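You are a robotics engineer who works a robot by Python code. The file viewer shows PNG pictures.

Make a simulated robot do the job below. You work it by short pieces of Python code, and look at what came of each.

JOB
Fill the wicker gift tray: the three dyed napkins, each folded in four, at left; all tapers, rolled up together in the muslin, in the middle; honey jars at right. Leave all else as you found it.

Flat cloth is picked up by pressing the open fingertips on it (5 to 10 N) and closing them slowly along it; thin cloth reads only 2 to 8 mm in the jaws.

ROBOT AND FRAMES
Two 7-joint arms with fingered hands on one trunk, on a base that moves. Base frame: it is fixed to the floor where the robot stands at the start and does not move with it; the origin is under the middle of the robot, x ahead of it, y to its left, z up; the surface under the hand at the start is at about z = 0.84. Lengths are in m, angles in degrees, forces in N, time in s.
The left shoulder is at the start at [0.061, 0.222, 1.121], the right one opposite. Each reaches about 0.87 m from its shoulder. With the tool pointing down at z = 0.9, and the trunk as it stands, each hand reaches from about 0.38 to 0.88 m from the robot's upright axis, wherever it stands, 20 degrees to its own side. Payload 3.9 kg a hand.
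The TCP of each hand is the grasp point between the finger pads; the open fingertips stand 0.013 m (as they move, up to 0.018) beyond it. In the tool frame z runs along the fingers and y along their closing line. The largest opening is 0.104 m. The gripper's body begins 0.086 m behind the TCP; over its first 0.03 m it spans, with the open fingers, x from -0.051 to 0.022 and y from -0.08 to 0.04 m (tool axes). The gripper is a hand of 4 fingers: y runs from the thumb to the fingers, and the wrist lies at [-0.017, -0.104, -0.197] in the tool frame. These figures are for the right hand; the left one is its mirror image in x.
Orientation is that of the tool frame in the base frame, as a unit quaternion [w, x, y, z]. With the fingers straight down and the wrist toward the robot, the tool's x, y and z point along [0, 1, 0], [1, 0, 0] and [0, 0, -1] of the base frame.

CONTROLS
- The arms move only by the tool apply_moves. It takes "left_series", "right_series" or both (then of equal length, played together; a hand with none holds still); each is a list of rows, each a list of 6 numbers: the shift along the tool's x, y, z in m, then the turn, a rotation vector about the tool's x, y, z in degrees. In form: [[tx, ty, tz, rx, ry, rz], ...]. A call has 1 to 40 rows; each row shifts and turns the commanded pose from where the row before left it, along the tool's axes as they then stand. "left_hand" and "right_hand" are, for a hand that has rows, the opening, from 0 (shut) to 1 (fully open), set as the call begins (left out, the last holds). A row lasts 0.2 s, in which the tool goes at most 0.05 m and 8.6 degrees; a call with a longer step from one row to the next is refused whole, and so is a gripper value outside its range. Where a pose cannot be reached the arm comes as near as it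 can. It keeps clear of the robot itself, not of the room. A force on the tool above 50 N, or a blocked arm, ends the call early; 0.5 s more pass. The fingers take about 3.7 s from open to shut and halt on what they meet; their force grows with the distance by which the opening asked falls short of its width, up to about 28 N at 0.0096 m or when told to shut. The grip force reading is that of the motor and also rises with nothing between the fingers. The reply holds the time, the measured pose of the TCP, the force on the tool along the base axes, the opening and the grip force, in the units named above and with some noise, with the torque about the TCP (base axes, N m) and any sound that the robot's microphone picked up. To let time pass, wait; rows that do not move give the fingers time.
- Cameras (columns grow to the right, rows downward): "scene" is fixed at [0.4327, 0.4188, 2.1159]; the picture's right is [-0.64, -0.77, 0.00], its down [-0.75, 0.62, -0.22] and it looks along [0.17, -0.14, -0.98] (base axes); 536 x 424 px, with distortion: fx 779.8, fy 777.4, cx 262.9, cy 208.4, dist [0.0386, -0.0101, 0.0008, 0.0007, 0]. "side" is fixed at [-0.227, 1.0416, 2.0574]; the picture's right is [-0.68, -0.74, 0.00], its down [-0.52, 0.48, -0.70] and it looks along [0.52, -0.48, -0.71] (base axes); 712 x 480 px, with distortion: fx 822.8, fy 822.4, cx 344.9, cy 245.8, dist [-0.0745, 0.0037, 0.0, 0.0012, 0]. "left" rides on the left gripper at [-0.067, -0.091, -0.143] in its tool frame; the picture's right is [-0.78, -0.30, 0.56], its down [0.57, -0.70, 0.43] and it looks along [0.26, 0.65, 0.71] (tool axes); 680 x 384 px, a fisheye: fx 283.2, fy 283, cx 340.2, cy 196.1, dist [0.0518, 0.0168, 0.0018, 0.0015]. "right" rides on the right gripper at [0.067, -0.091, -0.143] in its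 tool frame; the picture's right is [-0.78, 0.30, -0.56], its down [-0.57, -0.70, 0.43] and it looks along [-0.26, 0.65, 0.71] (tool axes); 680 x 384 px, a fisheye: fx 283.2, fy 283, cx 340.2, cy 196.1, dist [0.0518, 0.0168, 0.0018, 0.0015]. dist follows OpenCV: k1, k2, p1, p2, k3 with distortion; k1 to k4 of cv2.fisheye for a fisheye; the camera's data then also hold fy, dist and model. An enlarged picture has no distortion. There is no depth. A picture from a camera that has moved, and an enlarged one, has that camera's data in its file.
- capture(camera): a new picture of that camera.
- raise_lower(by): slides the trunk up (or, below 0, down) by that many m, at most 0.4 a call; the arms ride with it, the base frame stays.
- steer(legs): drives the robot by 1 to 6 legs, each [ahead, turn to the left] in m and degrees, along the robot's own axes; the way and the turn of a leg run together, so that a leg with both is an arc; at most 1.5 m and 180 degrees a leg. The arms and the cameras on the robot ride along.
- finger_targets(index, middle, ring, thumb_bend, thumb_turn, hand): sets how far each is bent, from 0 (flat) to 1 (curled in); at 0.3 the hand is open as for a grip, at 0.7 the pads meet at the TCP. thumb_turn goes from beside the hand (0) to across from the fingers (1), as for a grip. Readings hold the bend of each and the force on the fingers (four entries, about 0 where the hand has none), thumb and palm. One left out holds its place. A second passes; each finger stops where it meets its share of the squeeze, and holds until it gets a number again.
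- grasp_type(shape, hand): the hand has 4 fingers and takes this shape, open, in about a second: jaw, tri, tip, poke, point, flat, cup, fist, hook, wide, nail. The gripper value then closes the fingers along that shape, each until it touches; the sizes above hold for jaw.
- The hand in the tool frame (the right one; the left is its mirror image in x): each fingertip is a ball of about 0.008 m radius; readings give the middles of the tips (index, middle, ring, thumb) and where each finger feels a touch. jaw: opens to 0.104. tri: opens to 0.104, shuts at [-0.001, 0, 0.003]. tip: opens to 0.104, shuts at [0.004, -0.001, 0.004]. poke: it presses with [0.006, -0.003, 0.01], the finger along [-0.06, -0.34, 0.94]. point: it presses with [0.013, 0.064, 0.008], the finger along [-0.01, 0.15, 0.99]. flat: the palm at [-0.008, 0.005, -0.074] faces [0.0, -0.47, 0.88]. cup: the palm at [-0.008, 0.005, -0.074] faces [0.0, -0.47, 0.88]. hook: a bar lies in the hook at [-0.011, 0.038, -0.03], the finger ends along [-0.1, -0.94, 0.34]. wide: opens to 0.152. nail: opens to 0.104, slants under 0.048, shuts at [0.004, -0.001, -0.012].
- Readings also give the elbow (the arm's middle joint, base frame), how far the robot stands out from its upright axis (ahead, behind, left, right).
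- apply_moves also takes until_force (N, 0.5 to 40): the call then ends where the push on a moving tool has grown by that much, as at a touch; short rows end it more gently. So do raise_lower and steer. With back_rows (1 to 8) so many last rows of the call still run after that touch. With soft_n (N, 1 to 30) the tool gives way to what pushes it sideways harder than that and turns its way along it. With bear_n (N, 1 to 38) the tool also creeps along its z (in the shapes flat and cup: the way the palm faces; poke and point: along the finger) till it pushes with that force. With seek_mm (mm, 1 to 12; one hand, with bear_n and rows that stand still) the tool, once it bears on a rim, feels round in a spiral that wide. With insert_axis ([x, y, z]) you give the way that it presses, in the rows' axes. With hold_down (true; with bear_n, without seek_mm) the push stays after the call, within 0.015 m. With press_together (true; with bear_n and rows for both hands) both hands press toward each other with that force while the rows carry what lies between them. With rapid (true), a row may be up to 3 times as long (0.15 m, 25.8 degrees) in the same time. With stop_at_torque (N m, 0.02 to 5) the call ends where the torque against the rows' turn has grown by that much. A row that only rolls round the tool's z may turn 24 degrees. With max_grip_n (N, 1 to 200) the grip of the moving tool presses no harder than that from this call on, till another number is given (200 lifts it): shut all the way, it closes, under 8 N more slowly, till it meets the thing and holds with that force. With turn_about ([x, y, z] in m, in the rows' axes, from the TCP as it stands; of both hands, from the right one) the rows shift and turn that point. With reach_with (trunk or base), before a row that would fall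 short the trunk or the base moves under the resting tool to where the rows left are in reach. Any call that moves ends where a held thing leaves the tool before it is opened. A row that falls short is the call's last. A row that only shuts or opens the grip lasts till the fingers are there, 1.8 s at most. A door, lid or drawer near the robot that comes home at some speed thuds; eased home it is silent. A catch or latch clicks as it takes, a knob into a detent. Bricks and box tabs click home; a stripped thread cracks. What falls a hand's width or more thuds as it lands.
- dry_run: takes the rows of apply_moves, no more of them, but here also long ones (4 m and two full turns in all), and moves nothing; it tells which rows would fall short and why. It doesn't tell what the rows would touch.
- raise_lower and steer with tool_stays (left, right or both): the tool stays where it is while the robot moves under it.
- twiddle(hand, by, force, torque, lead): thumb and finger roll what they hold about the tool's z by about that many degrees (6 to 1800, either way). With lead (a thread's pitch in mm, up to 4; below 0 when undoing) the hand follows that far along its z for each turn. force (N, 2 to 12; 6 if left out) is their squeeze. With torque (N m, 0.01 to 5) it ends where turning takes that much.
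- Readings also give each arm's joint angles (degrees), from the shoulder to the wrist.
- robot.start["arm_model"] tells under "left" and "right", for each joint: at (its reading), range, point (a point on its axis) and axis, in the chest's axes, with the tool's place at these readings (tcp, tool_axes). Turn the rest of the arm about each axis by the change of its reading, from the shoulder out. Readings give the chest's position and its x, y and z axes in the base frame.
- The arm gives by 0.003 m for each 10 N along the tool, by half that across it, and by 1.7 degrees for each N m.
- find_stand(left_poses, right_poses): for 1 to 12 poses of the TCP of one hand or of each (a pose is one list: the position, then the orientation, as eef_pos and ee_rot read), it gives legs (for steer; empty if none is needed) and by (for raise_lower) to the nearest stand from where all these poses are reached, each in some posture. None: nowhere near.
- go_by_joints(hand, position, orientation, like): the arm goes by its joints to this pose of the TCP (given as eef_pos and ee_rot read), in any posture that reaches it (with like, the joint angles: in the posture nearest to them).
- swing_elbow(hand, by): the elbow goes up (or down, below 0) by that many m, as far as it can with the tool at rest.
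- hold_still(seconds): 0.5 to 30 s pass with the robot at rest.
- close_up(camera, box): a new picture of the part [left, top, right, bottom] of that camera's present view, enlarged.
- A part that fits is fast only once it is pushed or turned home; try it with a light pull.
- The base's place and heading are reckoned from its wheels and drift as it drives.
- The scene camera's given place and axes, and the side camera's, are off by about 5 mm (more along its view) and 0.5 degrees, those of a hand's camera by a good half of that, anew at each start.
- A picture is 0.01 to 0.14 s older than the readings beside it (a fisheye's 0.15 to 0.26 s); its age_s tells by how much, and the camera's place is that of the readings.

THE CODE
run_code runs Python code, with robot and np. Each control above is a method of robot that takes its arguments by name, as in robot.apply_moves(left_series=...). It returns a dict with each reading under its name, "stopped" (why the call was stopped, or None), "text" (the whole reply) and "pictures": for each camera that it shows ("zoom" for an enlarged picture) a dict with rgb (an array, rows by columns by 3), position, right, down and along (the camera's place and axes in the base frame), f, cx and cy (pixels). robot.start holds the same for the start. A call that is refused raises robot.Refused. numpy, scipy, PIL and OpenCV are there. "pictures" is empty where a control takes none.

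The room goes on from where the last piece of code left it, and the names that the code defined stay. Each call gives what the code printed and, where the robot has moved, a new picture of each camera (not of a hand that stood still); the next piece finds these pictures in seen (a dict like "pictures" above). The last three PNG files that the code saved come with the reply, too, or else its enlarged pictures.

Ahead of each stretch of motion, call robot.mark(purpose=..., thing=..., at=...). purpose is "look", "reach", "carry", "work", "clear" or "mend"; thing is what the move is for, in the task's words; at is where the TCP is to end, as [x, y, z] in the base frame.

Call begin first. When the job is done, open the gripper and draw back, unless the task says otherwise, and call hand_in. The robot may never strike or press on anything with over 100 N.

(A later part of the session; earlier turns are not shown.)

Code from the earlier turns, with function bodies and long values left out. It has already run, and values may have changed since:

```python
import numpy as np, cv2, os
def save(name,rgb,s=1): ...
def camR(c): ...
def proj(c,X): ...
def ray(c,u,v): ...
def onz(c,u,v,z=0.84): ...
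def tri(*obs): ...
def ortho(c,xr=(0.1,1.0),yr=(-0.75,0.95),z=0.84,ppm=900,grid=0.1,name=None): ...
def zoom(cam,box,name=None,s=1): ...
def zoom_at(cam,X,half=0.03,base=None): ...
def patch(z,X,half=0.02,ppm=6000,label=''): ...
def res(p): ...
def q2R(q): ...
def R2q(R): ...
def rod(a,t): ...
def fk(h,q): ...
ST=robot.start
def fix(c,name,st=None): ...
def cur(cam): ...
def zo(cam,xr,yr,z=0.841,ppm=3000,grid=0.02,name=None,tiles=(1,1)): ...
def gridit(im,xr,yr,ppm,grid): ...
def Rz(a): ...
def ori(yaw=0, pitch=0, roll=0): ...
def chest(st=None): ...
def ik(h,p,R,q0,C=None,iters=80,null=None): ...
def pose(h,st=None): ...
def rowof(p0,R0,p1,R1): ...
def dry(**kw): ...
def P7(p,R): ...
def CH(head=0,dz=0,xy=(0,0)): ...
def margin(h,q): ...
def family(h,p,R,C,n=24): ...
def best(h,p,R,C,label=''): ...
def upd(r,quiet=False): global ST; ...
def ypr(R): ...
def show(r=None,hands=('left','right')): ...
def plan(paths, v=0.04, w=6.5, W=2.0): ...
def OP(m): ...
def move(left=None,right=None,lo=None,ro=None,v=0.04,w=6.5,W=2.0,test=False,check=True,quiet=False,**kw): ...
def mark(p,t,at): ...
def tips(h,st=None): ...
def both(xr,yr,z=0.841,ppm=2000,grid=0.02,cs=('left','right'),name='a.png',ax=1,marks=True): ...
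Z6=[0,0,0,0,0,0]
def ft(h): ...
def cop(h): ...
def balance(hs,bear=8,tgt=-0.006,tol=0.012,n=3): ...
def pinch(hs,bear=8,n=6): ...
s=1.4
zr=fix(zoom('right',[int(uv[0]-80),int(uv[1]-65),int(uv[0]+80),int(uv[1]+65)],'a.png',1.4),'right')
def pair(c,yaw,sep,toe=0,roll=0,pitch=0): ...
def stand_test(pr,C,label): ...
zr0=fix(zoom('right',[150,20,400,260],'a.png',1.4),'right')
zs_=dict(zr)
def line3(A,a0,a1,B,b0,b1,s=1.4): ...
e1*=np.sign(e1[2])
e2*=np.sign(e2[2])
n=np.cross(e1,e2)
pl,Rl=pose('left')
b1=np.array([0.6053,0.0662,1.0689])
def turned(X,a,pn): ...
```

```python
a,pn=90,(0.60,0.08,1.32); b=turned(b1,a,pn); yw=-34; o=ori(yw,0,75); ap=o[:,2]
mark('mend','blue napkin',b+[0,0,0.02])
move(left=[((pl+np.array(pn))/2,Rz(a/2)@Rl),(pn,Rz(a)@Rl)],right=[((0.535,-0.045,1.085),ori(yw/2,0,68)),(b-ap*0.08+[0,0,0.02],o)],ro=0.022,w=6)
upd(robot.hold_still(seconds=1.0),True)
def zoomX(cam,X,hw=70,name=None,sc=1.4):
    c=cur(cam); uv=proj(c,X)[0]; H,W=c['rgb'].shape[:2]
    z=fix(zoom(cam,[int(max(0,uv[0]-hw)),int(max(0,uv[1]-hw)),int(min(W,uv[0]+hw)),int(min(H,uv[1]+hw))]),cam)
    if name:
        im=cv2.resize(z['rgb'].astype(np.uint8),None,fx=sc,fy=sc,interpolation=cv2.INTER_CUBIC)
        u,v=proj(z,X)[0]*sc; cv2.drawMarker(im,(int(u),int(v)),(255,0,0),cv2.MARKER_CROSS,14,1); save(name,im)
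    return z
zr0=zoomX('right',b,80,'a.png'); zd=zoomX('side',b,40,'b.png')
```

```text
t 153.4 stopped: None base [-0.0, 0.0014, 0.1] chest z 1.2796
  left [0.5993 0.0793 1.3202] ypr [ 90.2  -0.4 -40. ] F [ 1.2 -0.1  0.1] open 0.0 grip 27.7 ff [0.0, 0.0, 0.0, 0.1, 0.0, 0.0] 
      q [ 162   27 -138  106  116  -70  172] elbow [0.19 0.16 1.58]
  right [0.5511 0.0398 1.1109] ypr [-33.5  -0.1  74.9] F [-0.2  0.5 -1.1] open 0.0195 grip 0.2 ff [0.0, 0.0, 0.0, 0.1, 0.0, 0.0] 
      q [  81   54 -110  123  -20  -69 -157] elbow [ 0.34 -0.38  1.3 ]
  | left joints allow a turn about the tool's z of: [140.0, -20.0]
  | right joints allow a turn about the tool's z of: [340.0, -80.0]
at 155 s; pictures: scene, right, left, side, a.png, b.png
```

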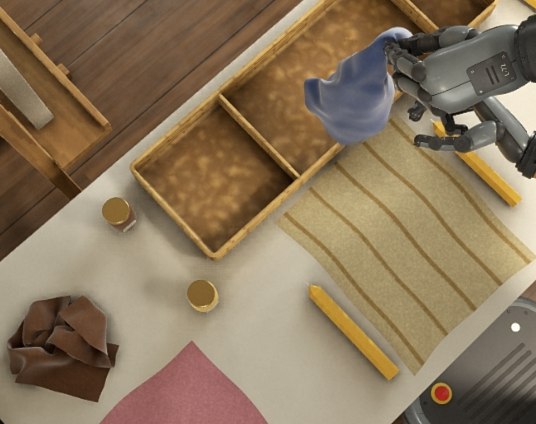

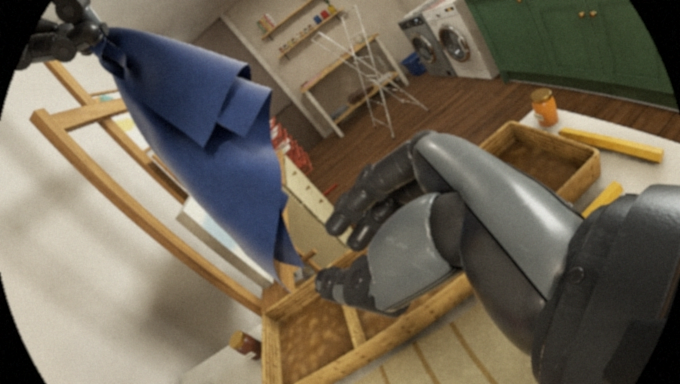

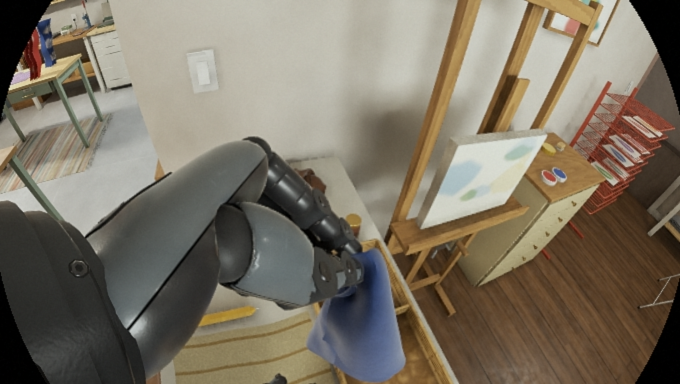

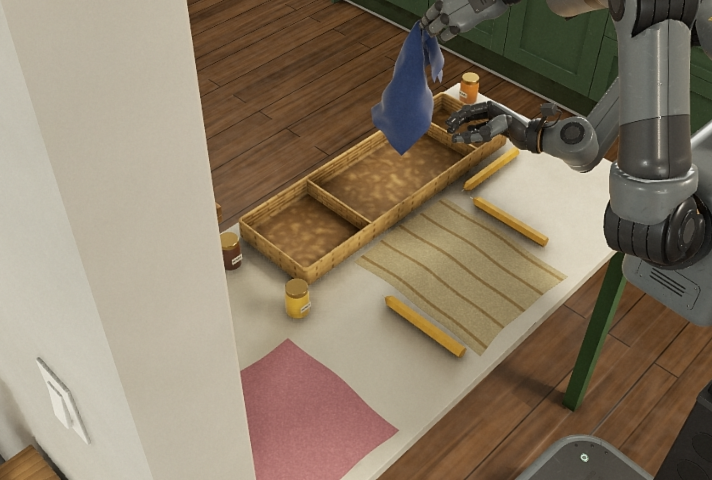

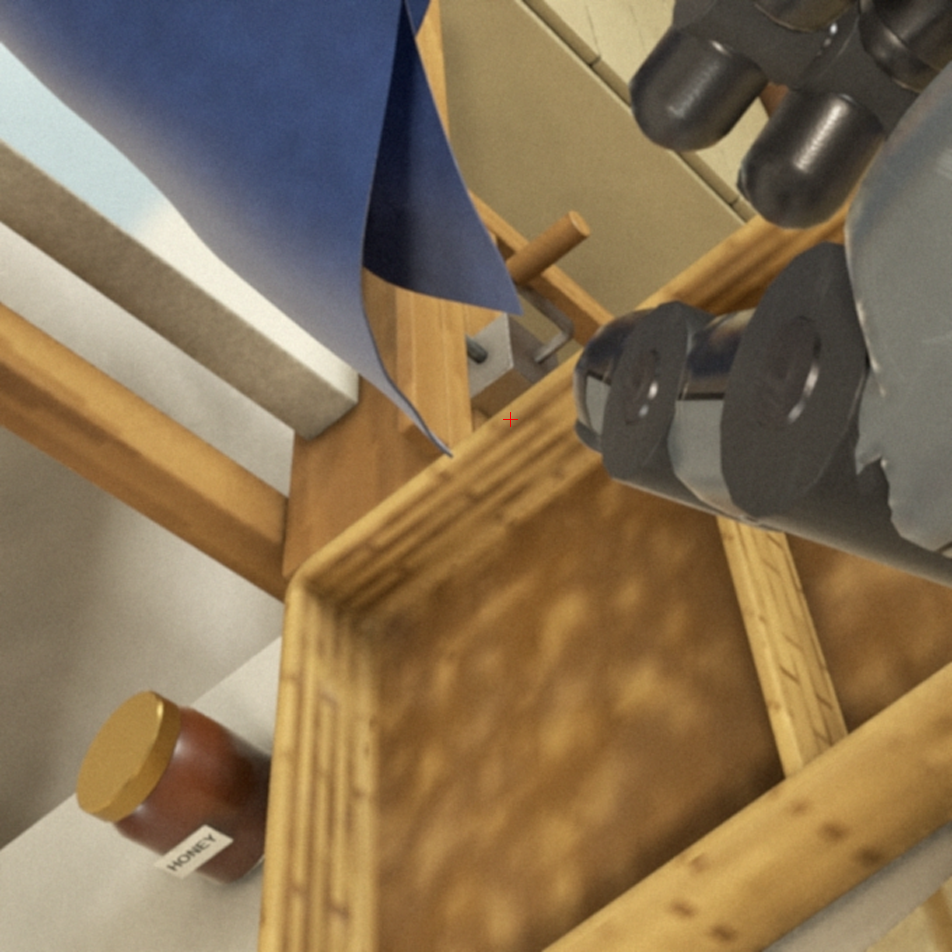

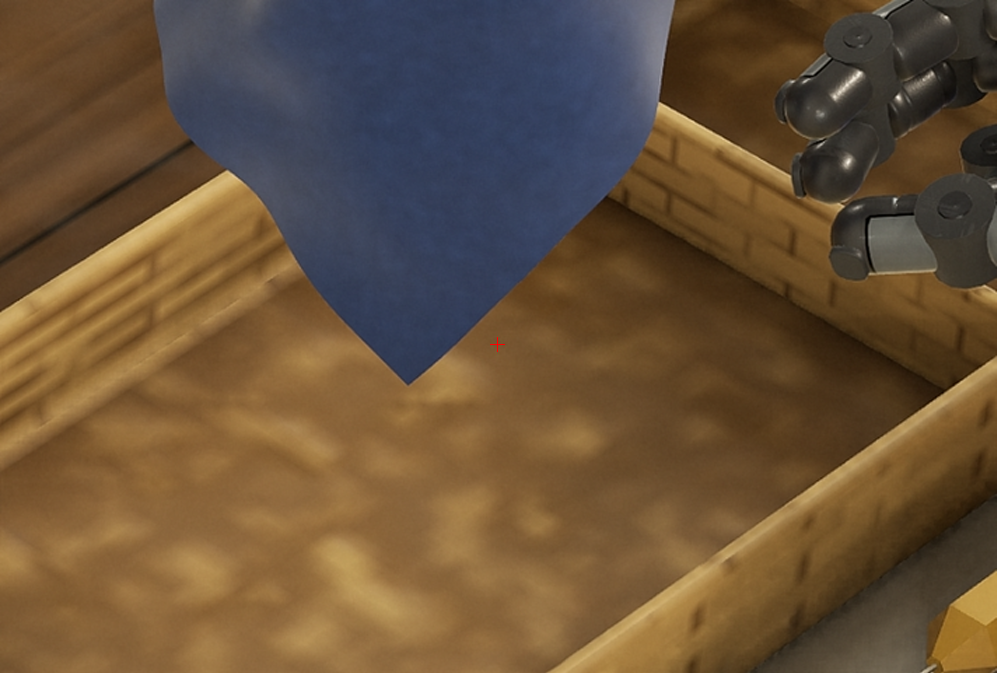

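```python
X2,e=tri((zr0,452/s,456/s),(zd,409/s,385/s)); print('inner',X2,e,'pred',turned((0.6364,0.0703,1.0516),90,pn))
d=ray(zr0,521/s,314/s); Xp=X2+np.array([0.004,-0.031,0.017]); X1=zr0['position']+d*((Xp-zr0['position'])@d); print('outer',X1,Xp)
print(proj(zd,tips('right'))*s, proj(zr0,tips('right'))*s)
p,R=pose('right')
print('tool frame inner',R.T@(X2-p),'outer',R.T@(X1-p))
for nm,uv in[('outer left edge',(440,130)),('outer right edge',(365,268)),('inner edge',(362,280)),('inner edge up',(400,30))]:
    d=ray(zr0,uv[0]/s,uv[1]/s); print(nm,[np.round(R.T@(zr0['position']+d*t-p),3) for t in(0.22,0.24,0.26,0.28)])
print(np.linalg.norm(X1-zr0['position']),np.linalg.norm(X2-zr0['position']))
```

```text
inner [0.604  0.1236 1.0625] [0.0004, 0.0004] pred [0.5906 0.1355 1.0517]
outer [0.6061 0.0938 1.0776] [0.608  0.0926 1.0795]
[[ 804.708    98.6269]
 [ 815.9198  161.8582]
 [1103.0604  216.4157]
 [ 857.2229  229.7148]] [[ 678.0867   83.9163]
 [ 780.5576  159.8819]
 [1197.2811  281.4155]
 [ 634.635   372.6788]]
tool frame inner [-0.0209 -0.0023  0.1079] outer [-0.0125  0.0159  0.0812]
outer left edge [array([0.024, 0.017, 0.044]), array([0.02 , 0.026, 0.061]), array([0.017, 0.036, 0.078]), array([0.013, 0.046, 0.095])]
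outer right edge [array([ 0.022, -0.004,  0.054]), array([0.018, 0.004, 0.072]), array([0.014, 0.012, 0.09 ]), array([0.01 , 0.02 , 0.108])]
inner edge [array([ 0.022, -0.005,  0.055]), array([0.018, 0.002, 0.073]), array([0.014, 0.01 , 0.091]), array([0.009, 0.018, 0.109])]
inner edge up [array([0.038, 0.026, 0.041]), array([0.035, 0.036, 0.058]), array([0.032, 0.047, 0.075]), array([0.03 , 0.057, 0.092])]
0.2606259181406379 0.28019914922158184
at 155 s; pictures: none, as the robot has not moved
```

```python
def tl(h,d): p,R=pose(h); return p+R@np.array(d,float)
move(right=[(tl('right',(0.003,0.028,0.035)),None),(tl('right',(0.003,0.028,0.082)),None)],v=0.018)
zr=zoomX('right',pose('right')[0],70,'a.png'); zd=zoomX('side',pose('right')[0],35,'b.png')
```

```text
t 157.0 stopped: None base [-0.0, 0.0014, 0.1] chest z 1.2796
  right [0.6184 0.091  1.0927] ypr [-34.   -0.1  74.9] F [-0.3  0.4 -0.7] open 0.0195 grip 0.2 ff [0.0, 0.0, 0.0, 0.0, 0.0, 0.0] 
      q [  82   41 -107  105  -15  -63 -156] elbow [ 0.36 -0.32  1.28]
  | right joints allow a turn about the tool's z of: [350.0, -100.0]
at 157 s; pictures: scene, right, side, a.png, b.png
```

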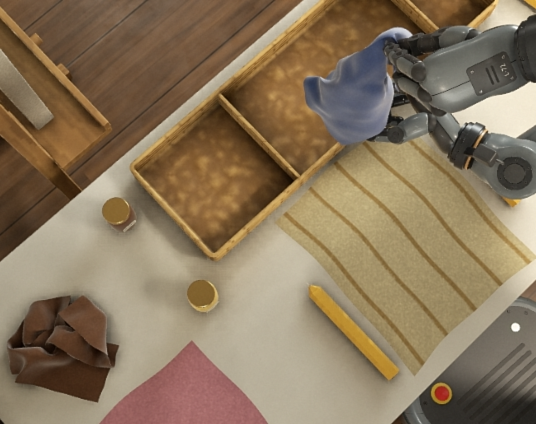

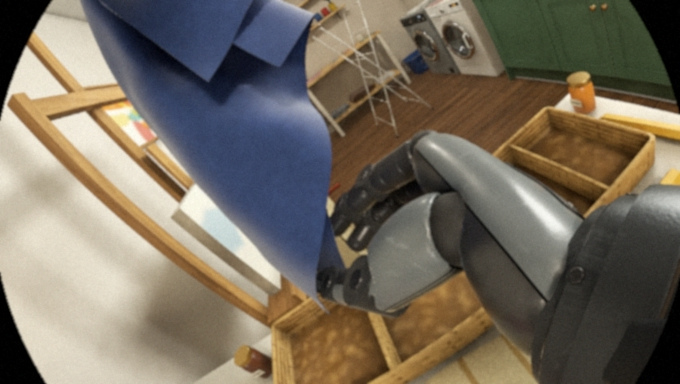

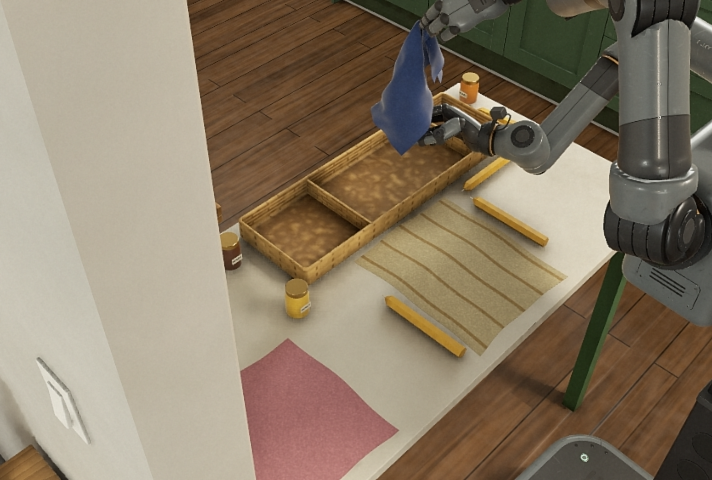

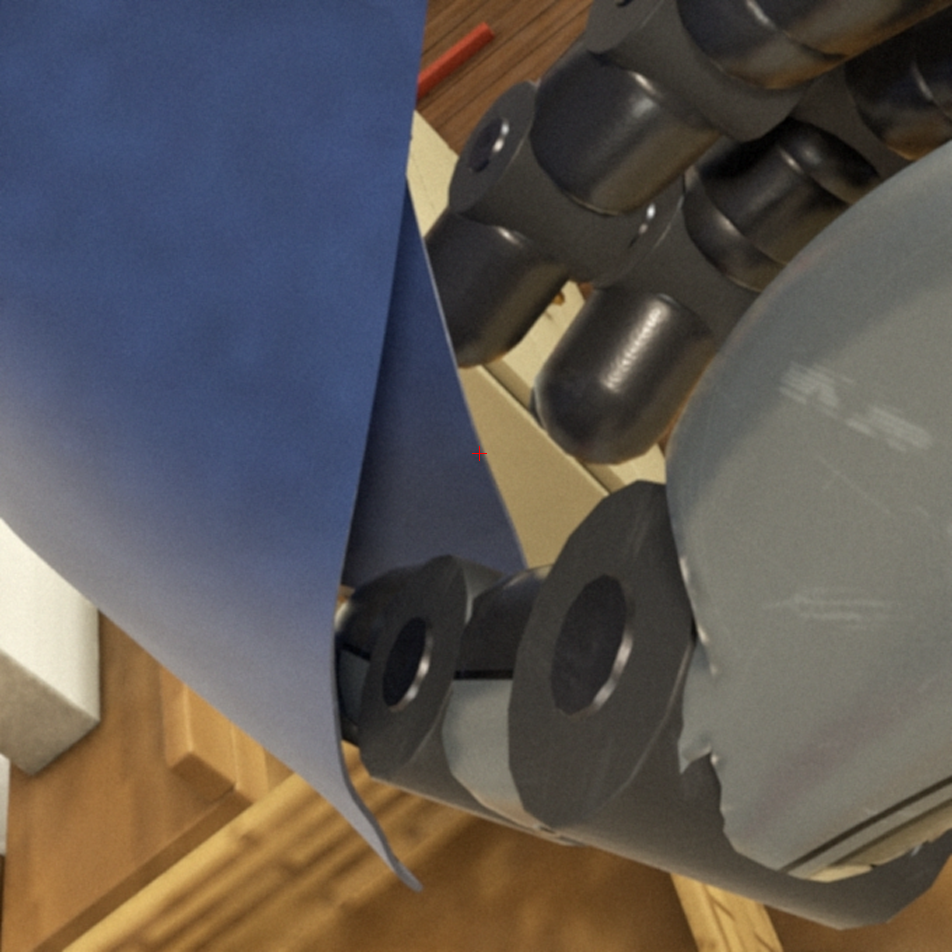

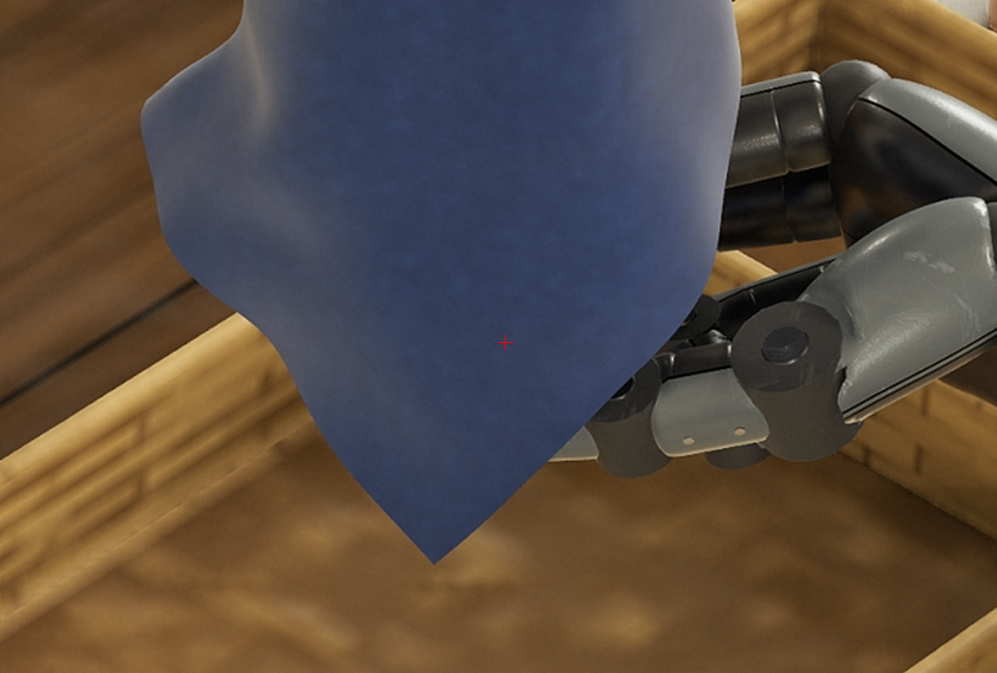

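```python
move(right=[(tl('right',(0.001,0.0,0.009)),None)],v=0.01,quiet=True)
upd(robot.apply_moves(right_series=[Z6]*5,right_hand=0)); print(ST['right_fingertips'])
zr=zoomX('right',pose('right')[0],70,'a.png'); zd=zoomX('side',pose('right')[0],35,'b.png')
```

```text
t 160.3 stopped: None base [-0.0, 0.0014, 0.1] chest z 1.2796
  left [0.5995 0.0804 1.3201] ypr [ 90.2  -0.4 -40. ] F [1.4 0.2 0.2] open 0.0 grip 28.6 ff [0.0, 0.1, 0.0, 0.0, 0.0, 0.1] 
      q [ 162   27 -138  106  116  -70  172] elbow [0.19 0.16 1.58]
  right [0.624  0.0985 1.0918] ypr [-33.9   0.   74.9] F [-0.4  0.5 -0.8] open 0.0 grip 28.5 ff [0.0, 0.0, 0.0, 0.1, 0.0, 0.0] 
      q [  82   39 -107  103  -14  -62 -156] elbow [ 0.36 -0.31  1.27]
  | right joints allow a turn about the tool's z of: [350.0, -100.0]
[[0.0072, 0.0057, 0.0049], [-0.0117, -0.001, 0.0006], [-0.03, -0.006, -0.0628], [0.0004, -0.0024, 0.0006]]
at 160 s; pictures: scene, right, side, a.png, b.png
```

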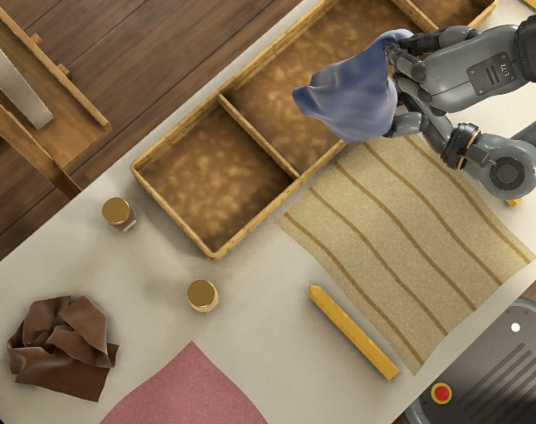

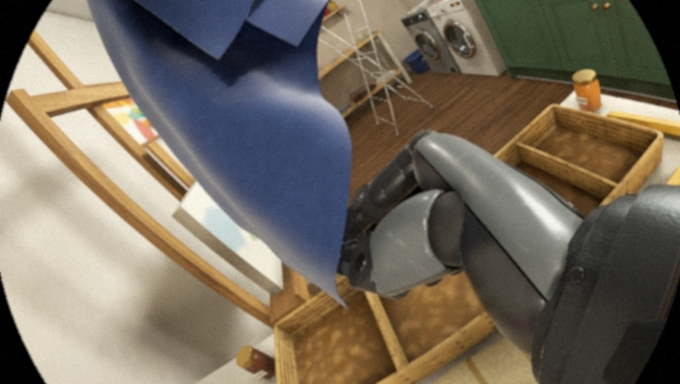

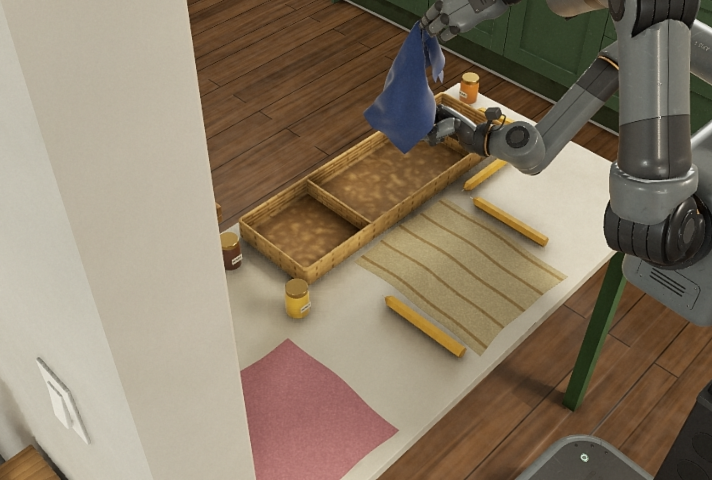

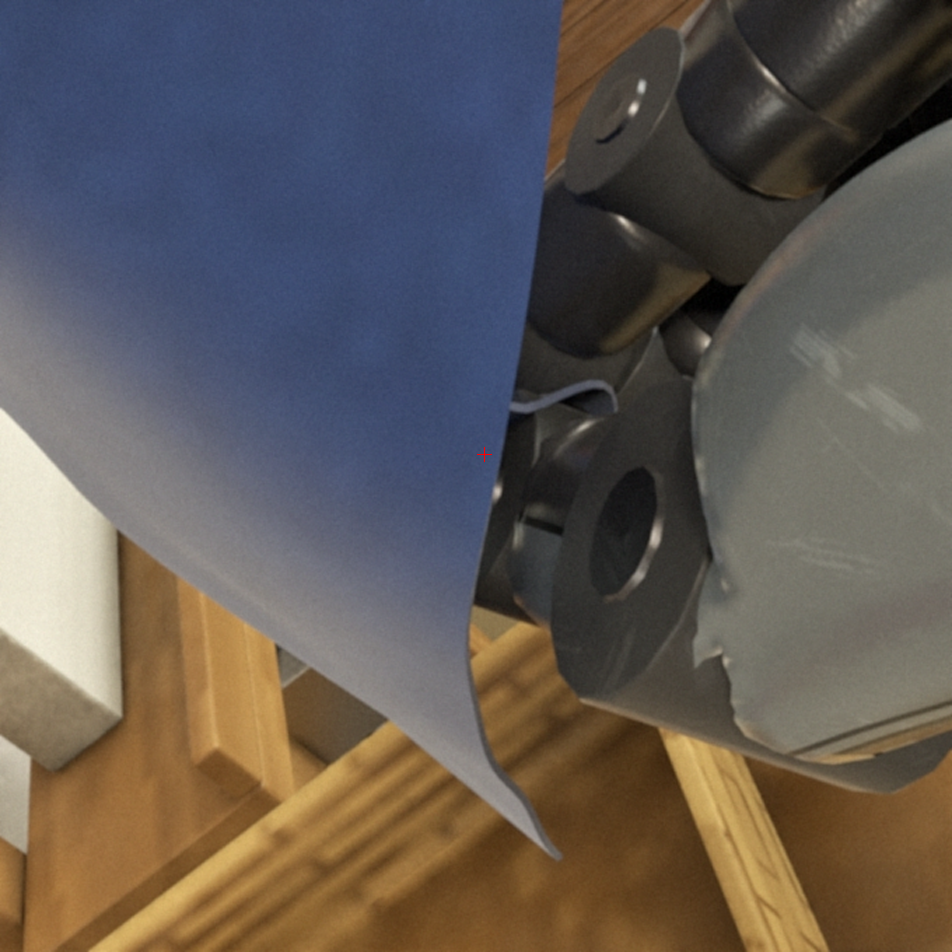

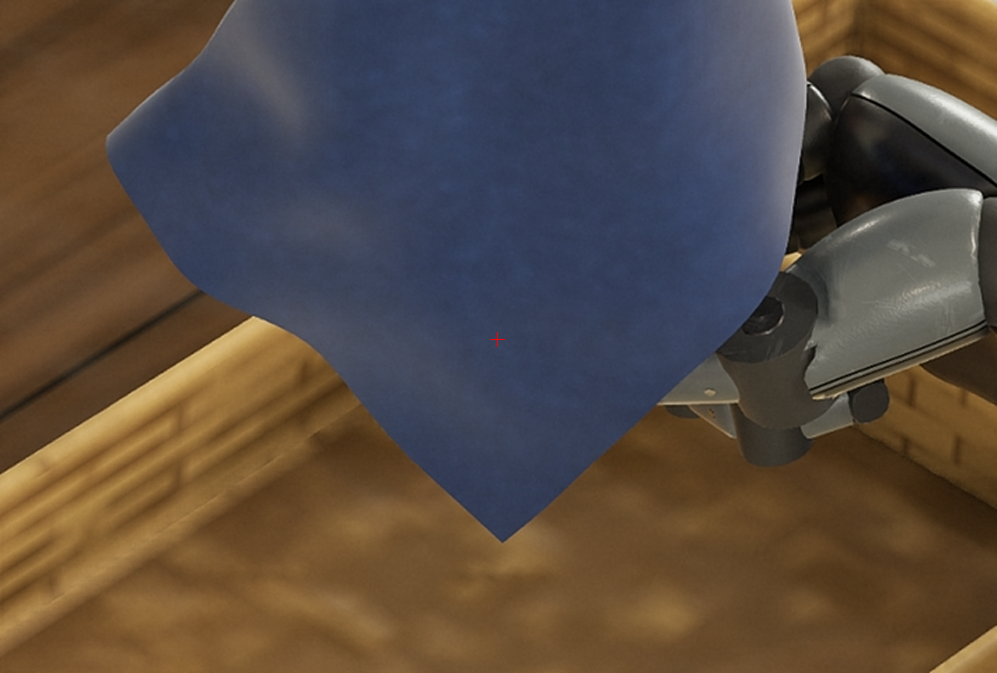

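```python
Lp=[((0.60,0.13,1.29),ori(50,0,-40)),((0.58,0.17,1.22),ori(0,0,-45))]
Rp=[((0.60,0.02,1.15),ori(-20,0,62)),((0.56,-0.03,1.28),ori(0,0,45))]
if move(left=Lp,right=Rp,test=True):
    move(left=Lp,right=Rp,v=0.03,w=6)
    zr=zoomX('right',pose('right')[0],90,'a.png')
```

```text
16 rows; every row is in reach
t 165.0 stopped: None base [-0.0, 0.0014, 0.1] chest z 1.2789
  left [0.5796 0.1692 1.2199] ypr [  0.1  -0.  -45.3] F [ 0.6  2.8 -0.4] open 0.0 grip 28.2 ff [0.1, 0.0, 0.0, 0.0, 0.0, 0.1] 
      q [ 120   96 -117  123  113  -21   54] elbow [0.16 0.47 1.42]
  right [ 0.5597 -0.0308  1.2788] ypr [-0.1 -0.  45.3] F [-0.3  0.8 -1.2] open 0.0 grip 28.0 ff [0.1, 0.0, 0.0, 0.0, 0.1, 0.0] 
      q [ 142   75 -142  113  -25   12 -153] elbow [ 0.2 -0.4  1.5]
  | left joints allow a turn about the tool's z of: [0.0, -150.0]
  | right joints allow a turn about the tool's z of: [360.0, -10.0]
at 165 s; pictures: scene, right, left, side, a.png
```

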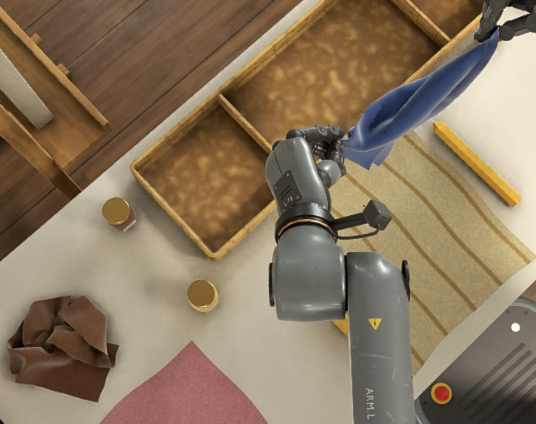

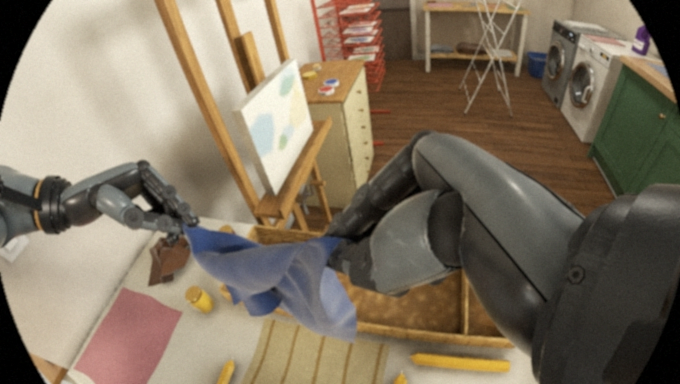

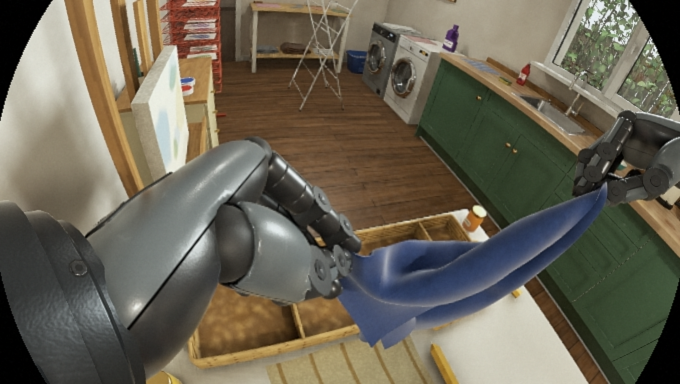

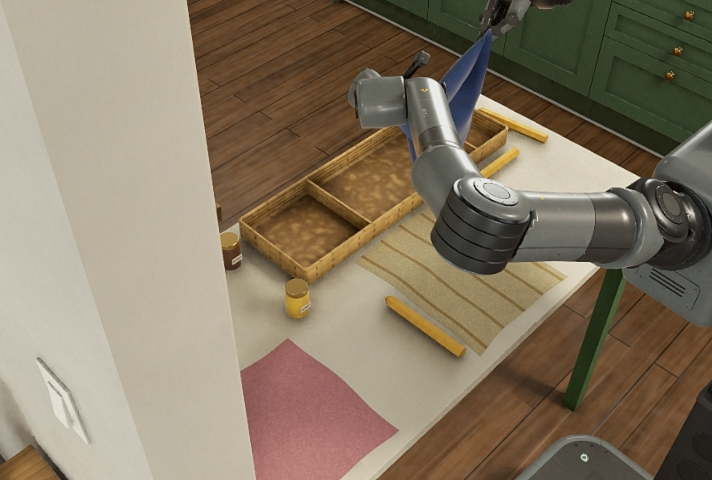

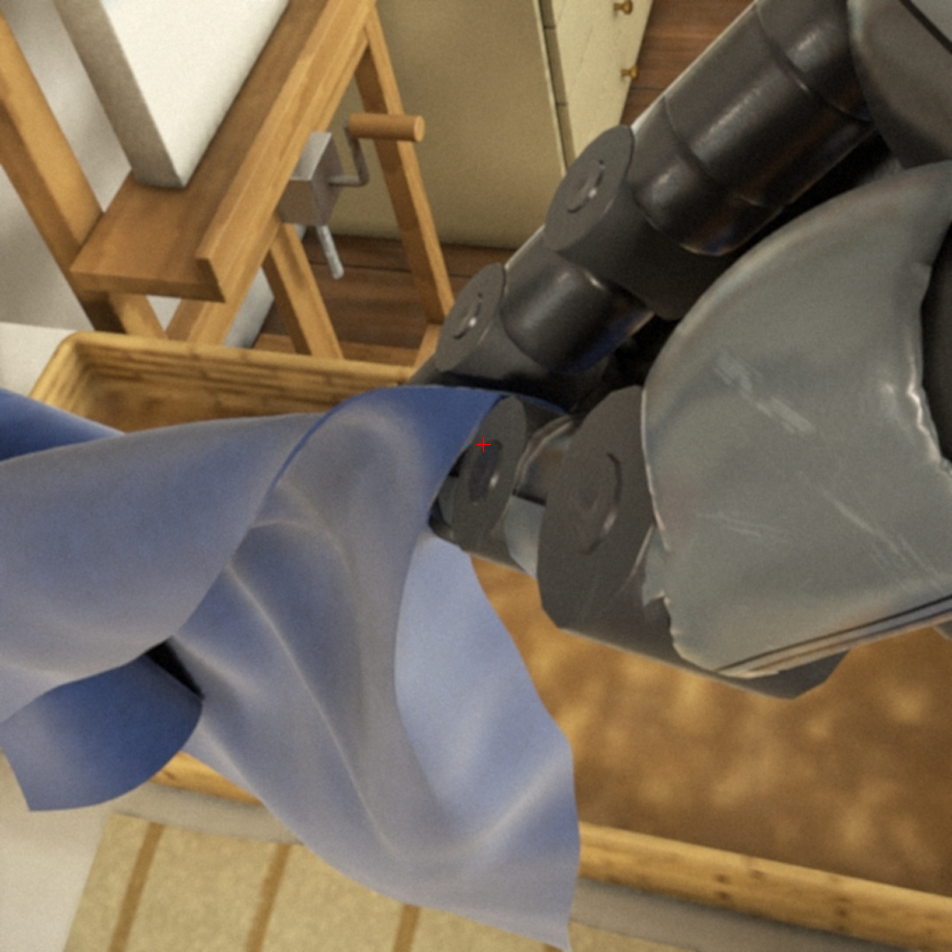

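```python
upd(robot.apply_moves(left_series=[Z6]*5,left_hand=OP(0.035)),True)
mark('mend','blue napkin',(0.55,0.0,1.02))
Lp=[((0.55,0.19,1.15),ori(0,0,-52)),((0.53,0.13,1.05),ori(0,0,-60))]
if move(left=Lp,test=True): move(left=Lp,v=0.03)
upd(robot.hold_still(seconds=1.0),True)
zl0=zoomX('left',(0.56,-0.03,1.03),130,'a.png'); zd=zoomX('side',(0.56,-0.03,1.05),80,'b.png')
```

```text
7 rows; every row is in reach
t 170.6 stopped: None base [-0.0, 0.0014, 0.1] chest z 1.279
  left [0.53   0.1303 1.0499] ypr [ -0.2  -0.2 -59.8] F [ 0.9  3.4 -0.8] open 0.0348 grip 0.2 ff [0.0, 0.0, 0.1, 0.0, 0.1, 0.0] 
      q [ 64  90 -84 126 137   2  18] elbow [0.19 0.49 1.32]
  | left joints allow a turn about the tool's z of: [0.0, 0.0]
at 174 s; pictures: scene, left, side, a.png, b.png
```

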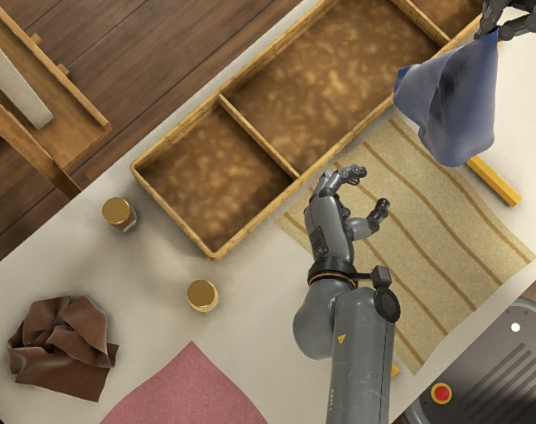

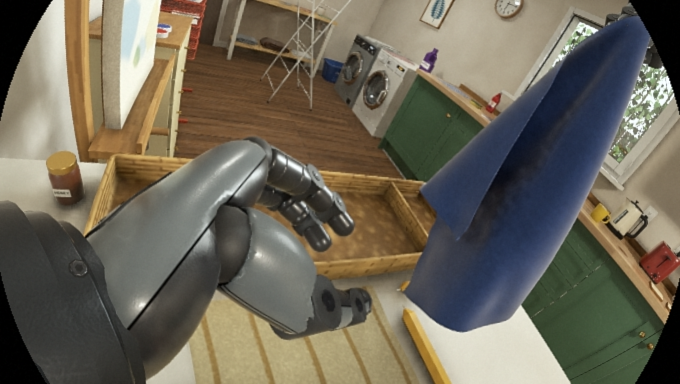

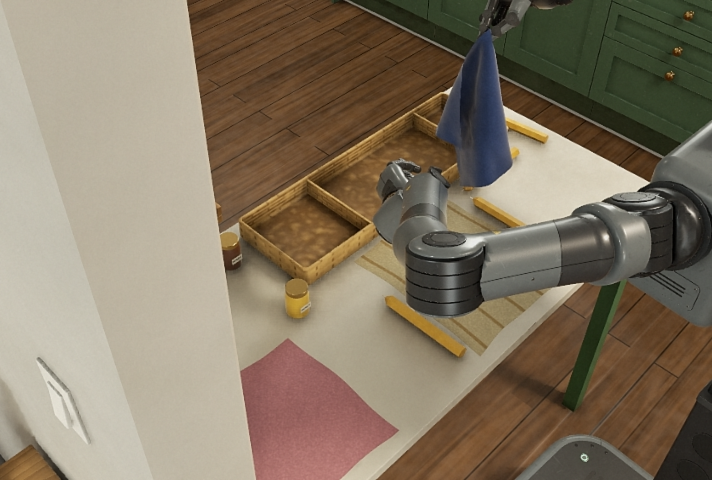

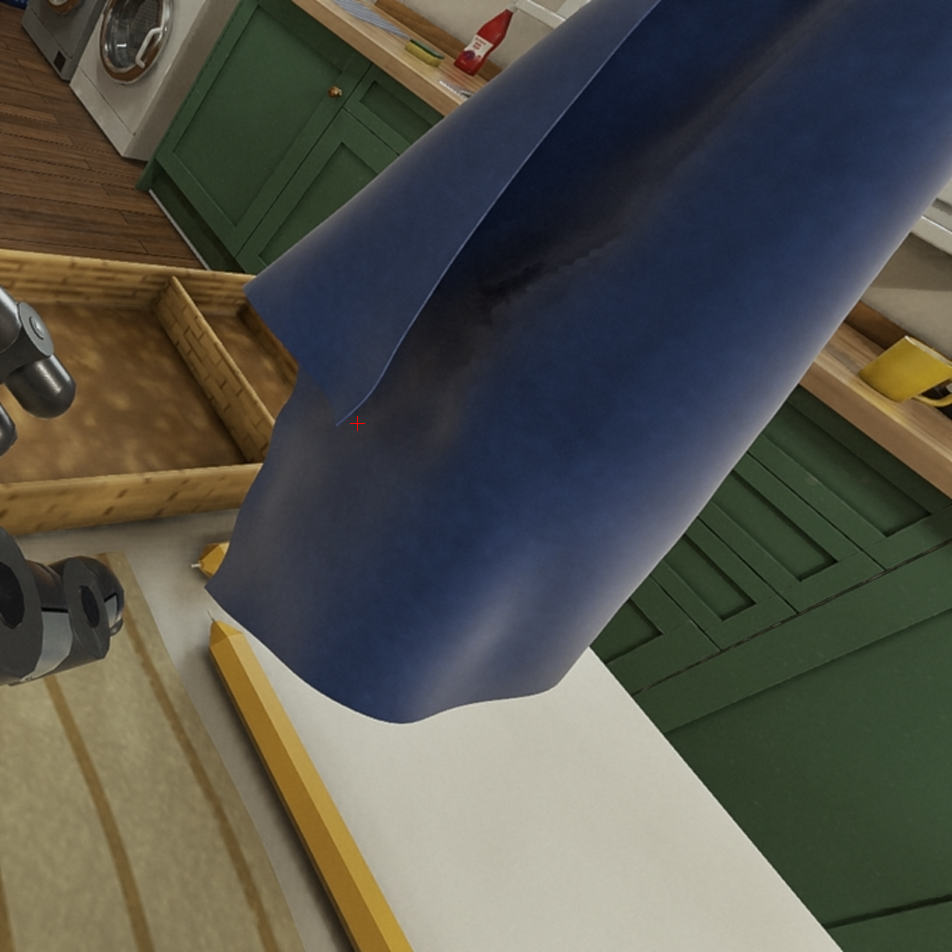

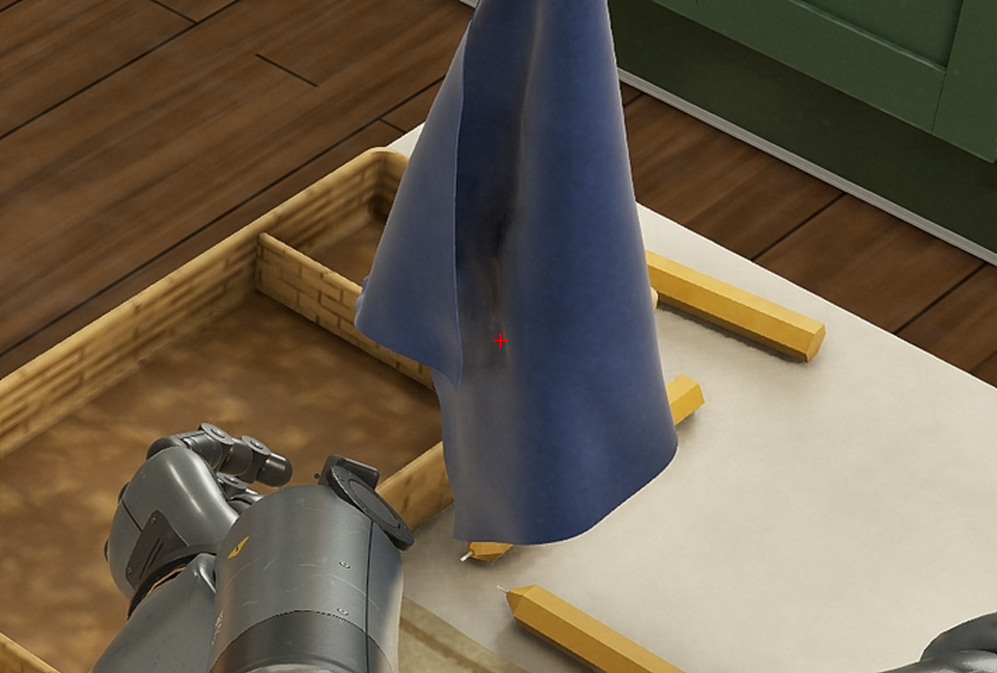

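```python
Xc,e=tri((zl0,337/s,425/s),(zd,457/s,387/s)); print(Xc,e,np.linalg.norm(Xc-pose('right')[0]))
print('lobe',*tri((zl0,246/s,290/s),(zd,356/s,322/s)))
print('bottom',*tri((zl0,206/s,587/s),(zd,456/s,540/s)))
def curve3(A,ptsA,B,ptsB,s=1.4):
    # points of polyline A matched to polyline B by epipolar closeness
    tB=np.linspace(0,len(ptsB)-1,200); PB=np.stack([np.interp(tB,range(len(ptsB)),np.array(ptsB)[:,j]) for j in(0,1)],1); out=[]
    for a in ptsA:
        r=[tri((A,a[0]/s,a[1]/s),(B,b[0]/s,b[1]/s)) for b in PB]; i=int(np.argmin([x[1][0] for x in r])); out.append(r[i])
    return out
for X,e in curve3(zl0,[(375,388),(405,335),(470,240),(560,120)],zd,[(457,387),(463,365),(458,280),(456,200),(462,80),(468,25)]): print(X,e)
zs=zoomX('scene',Xc,60,'a.png'); zl=zoomX('left',Xc,50,'b.png')
```

```text
[0.5425 0.0198 1.0553] [0.0025, 0.0025] 0.22979465992266535
lobe [0.615  0.0086 1.0481] [0.0022, 0.0022]
bottom [0.5247 0.0324 0.9812] [0.0021, 0.0021]
[0.5355 0.0298 1.0775] [0.0004, 0.0004]
[0.5441 0.0229 1.0917] [0.0004, 0.0004]
[0.549  0.0245 1.1234] [0.0003, 0.0003]
[0.5523 0.0273 1.1583] [0.0002, 0.0002]
at 174 s; pictures: a.png, b.png
```

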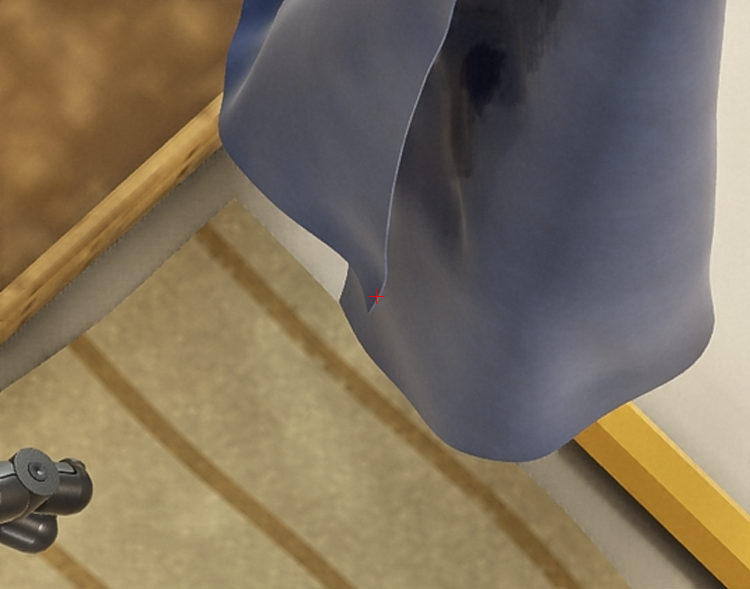

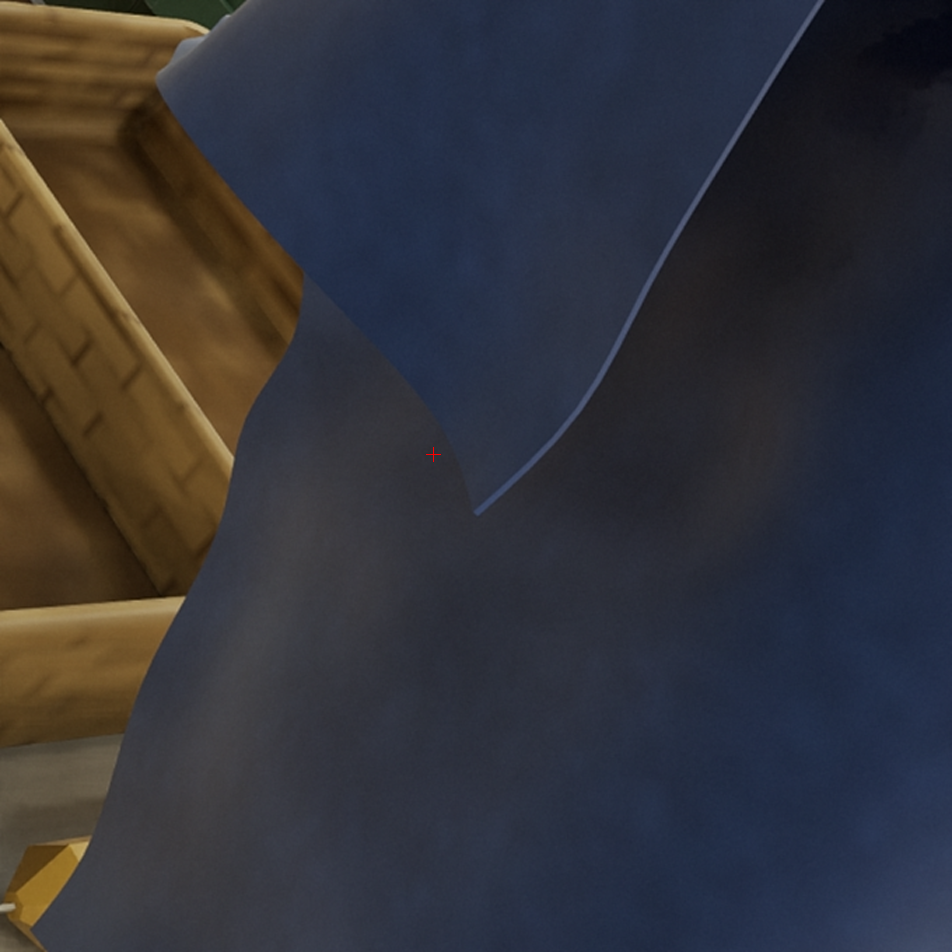

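```python
A=(zl,476/s,513/s);B=(zs,369/s,312/s);D=(zd,457/s,387/s)
print('L+S',*tri(A,B)); print('S+D',*tri(B,D)); print('all',*tri(A,B,D))
print('lobe',*tri((zl,158/s,78/s),(zs,220/s,135/s)))
print('bottom S+D',*tri((zs,340/s,300/s),(zd,456/s,540/s)))
print('hem');
for X,e in curve3(zl,[(440,425),(380,350),(303,270),(230,170)],zs,[(369,312),(352,270),(330,250),(260,195),(220,135)]): print(X,e)
print('edge')
for X,e in curve3(zl,[(570,420),(620,335),(700,195),(820,5)],zs,[(369,312),(385,280),(390,195),(410,115),(440,50),(453,0)]): print(X,e)
print(pose('right')[0])
```

```text
L+S [0.5372 0.0231 1.0561] [0.0035, 0.0035]
S+D [0.5389 0.0277 1.0647] [0.0007, 0.0007]
all [0.5376 0.0252 1.0602] [0.0053, 0.0026, 0.0034]
lobe [0.6067 0.0178 1.0518] [0.003, 0.003]
bottom S+D [ 0.5617 -0.0183  0.9296] [0.0008, 0.0008]
hem
[0.5409 0.0265 1.062 ] [0.0, 0.0]
[0.5545 0.0209 1.0581] [0.0, 0.0]
[0.5672 0.0221 1.0569] [0.0, 0.0]
[0.5809 0.0251 1.0586] [0.0001, 0.0001]
edge
[0.5389 0.0201 1.0691] [0.0036, 0.0036]
[0.5384 0.0249 1.0815] [0.0028, 0.0028]
[0.5383 0.0308 1.0991] [0.0015, 0.0015]
[0.5369 0.0397 1.1211] [0.0004, 0.0004]
[ 0.5596 -0.0309  1.2788]
at 174 s; pictures: none, as the robot has not moved
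```

```python
upd(robot.swing_elbow(hand='left',by=-0.18),True); upd(robot.swing_elbow(hand='right',by=-0.22))
pr,Rr=pose('right'); Xc=np.array([0.539,0.024,1.060])
for a,pn in[(-45,(0.56,-0.03,1.28)),(-60,(0.58,-0.03,1.28))]:
    b=np.array(pn)+Rz(a)@(Xc-pr); yw=65+a; o=ori(yw,0,-65); g=b+Rz(a)@np.array([0.014,0,0.016])
    print(a,g,yw,end=' ')
    move(right=[(pn,Rz(a)@Rr),(pn,Rz(a)@Rr)],left=[(g-o[:,2]*0.08,o),(g,o)],test=True)
```

```text
t 177.5 stopped: None base [-0.0, 0.0014, 0.1] chest z 1.2766
  left [0.5301 0.1303 1.0504] ypr [ -0.2  -0.2 -59.8] F [ 1.   3.7 -0.9] open 0.0348 grip 0.0 ff [0.0, 0.0, 0.0, 0.0, 0.0, 0.0] 
      q [ 65  90 -85 126 137   2  18] elbow [0.19 0.49 1.32]
  right [ 0.5598 -0.0309  1.2792] ypr [ 0.2 -0.1 45.3] F [ 0.   0.4 -1.1] open 0.0 grip 27.8 ff [0.1, 0.0, 0.1, 0.0, 0.0, 0.0] 
      q [  61   67  -34  106  -94   58 -114] elbow [ 0.27 -0.44  1.27]
-45 [0.594  0.0136 1.0768] 20 11 rows; left hand would fall short: row 11 (row 11: joint 3, 5 at its end (1 is at the shoulder); short by 0.012 m and 1.0 degrees; another posture of the arm reaches the last pose; with reach_with the robot looks for a place from which the rows are in reach)
-60 [0.6241 0.0033 1.0768] 5 14 rows; every row is in reach
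at 178 s; pictures: scene, side
```

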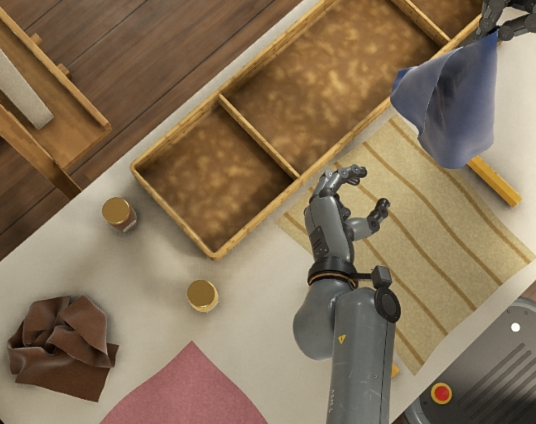

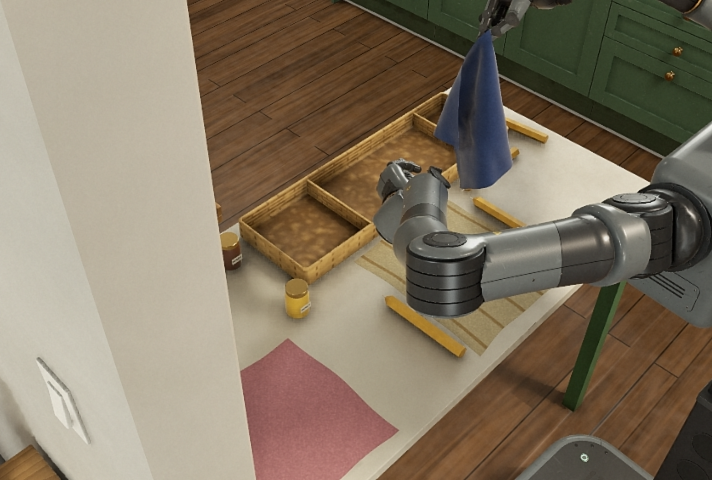

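```python
def jpath(h,q1,n=9):
    q0=np.array(ST[h+'_joint angles']); c,Rc=chest()
    for t in np.linspace(0,1,n):
        a,R,pts,_=fk(h,q0+(np.array(q1)-q0)*t); print(np.round(Rc@a+c,3),ypr(Rc@R),np.round(Rc@pts[3]+c,2))
a,pn=-45,(0.55,-0.04,1.28)
b=np.array(pn)+Rz(a)@(Xc-pr); yw=65+a; o=ori(yw,0,-60); g=b+Rz(a)@np.array([0.014,0,0.016]); pre=g-o[:,2]*0.075
f=family('left',pre,o,chest())
for m,q,pts in f[:4]: print('m%.0f'%m,np.round(q),np.round(pts[3],2))
ql=f[0][1]; jpath('left',ql); print(pre,g)
```

```text
m14 [  4.  -6. -12. 130.  12. -71.  56.] [0.12 0.18 0.99]
m14 [  5.   8. -16. 130.  16. -66.  68.] [0.13 0.25 0.99]
m13 [  6.  15. -18. 131.  17. -63.  74.] [0.13 0.29 1.  ]
m13 [ 19.  57. -38. 131.  14. -44. 118.] [0.17 0.45 1.13]
[0.53  0.13  1.051] [ -0.3  -0.3 -59.8] [0.19 0.49 1.32]
[0.479 0.03  1.041] [-19.7  -1.3 -59.3] [0.23 0.47 1.28]
[ 0.432 -0.045  1.048] [-33.9  -5.  -58.4] [0.25 0.45 1.22]
[ 0.404 -0.1    1.071] [-41.8 -10.5 -56.4] [0.26 0.42 1.16]
[ 0.405 -0.132  1.107] [-42.2 -16.4 -54.4] [0.25 0.38 1.11]
[ 0.434 -0.137  1.145] [-34.7 -20.6 -54.4] [0.23 0.34 1.06]
[ 0.484 -0.105  1.17 ] [-19.8 -20.6 -57.1] [0.2  0.29 1.02]
[ 0.536 -0.034  1.164] [ -0.6 -13.7 -60.4] [0.16 0.24 1.  ]
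[0.562 0.065 1.114] [ 20.  -0. -60.] [0.12 0.18 0.99]
[0.5618 0.0647 1.1143] [0.584  0.0036 1.0768]
at 178 s; pictures: none, as the robot has not moved
```

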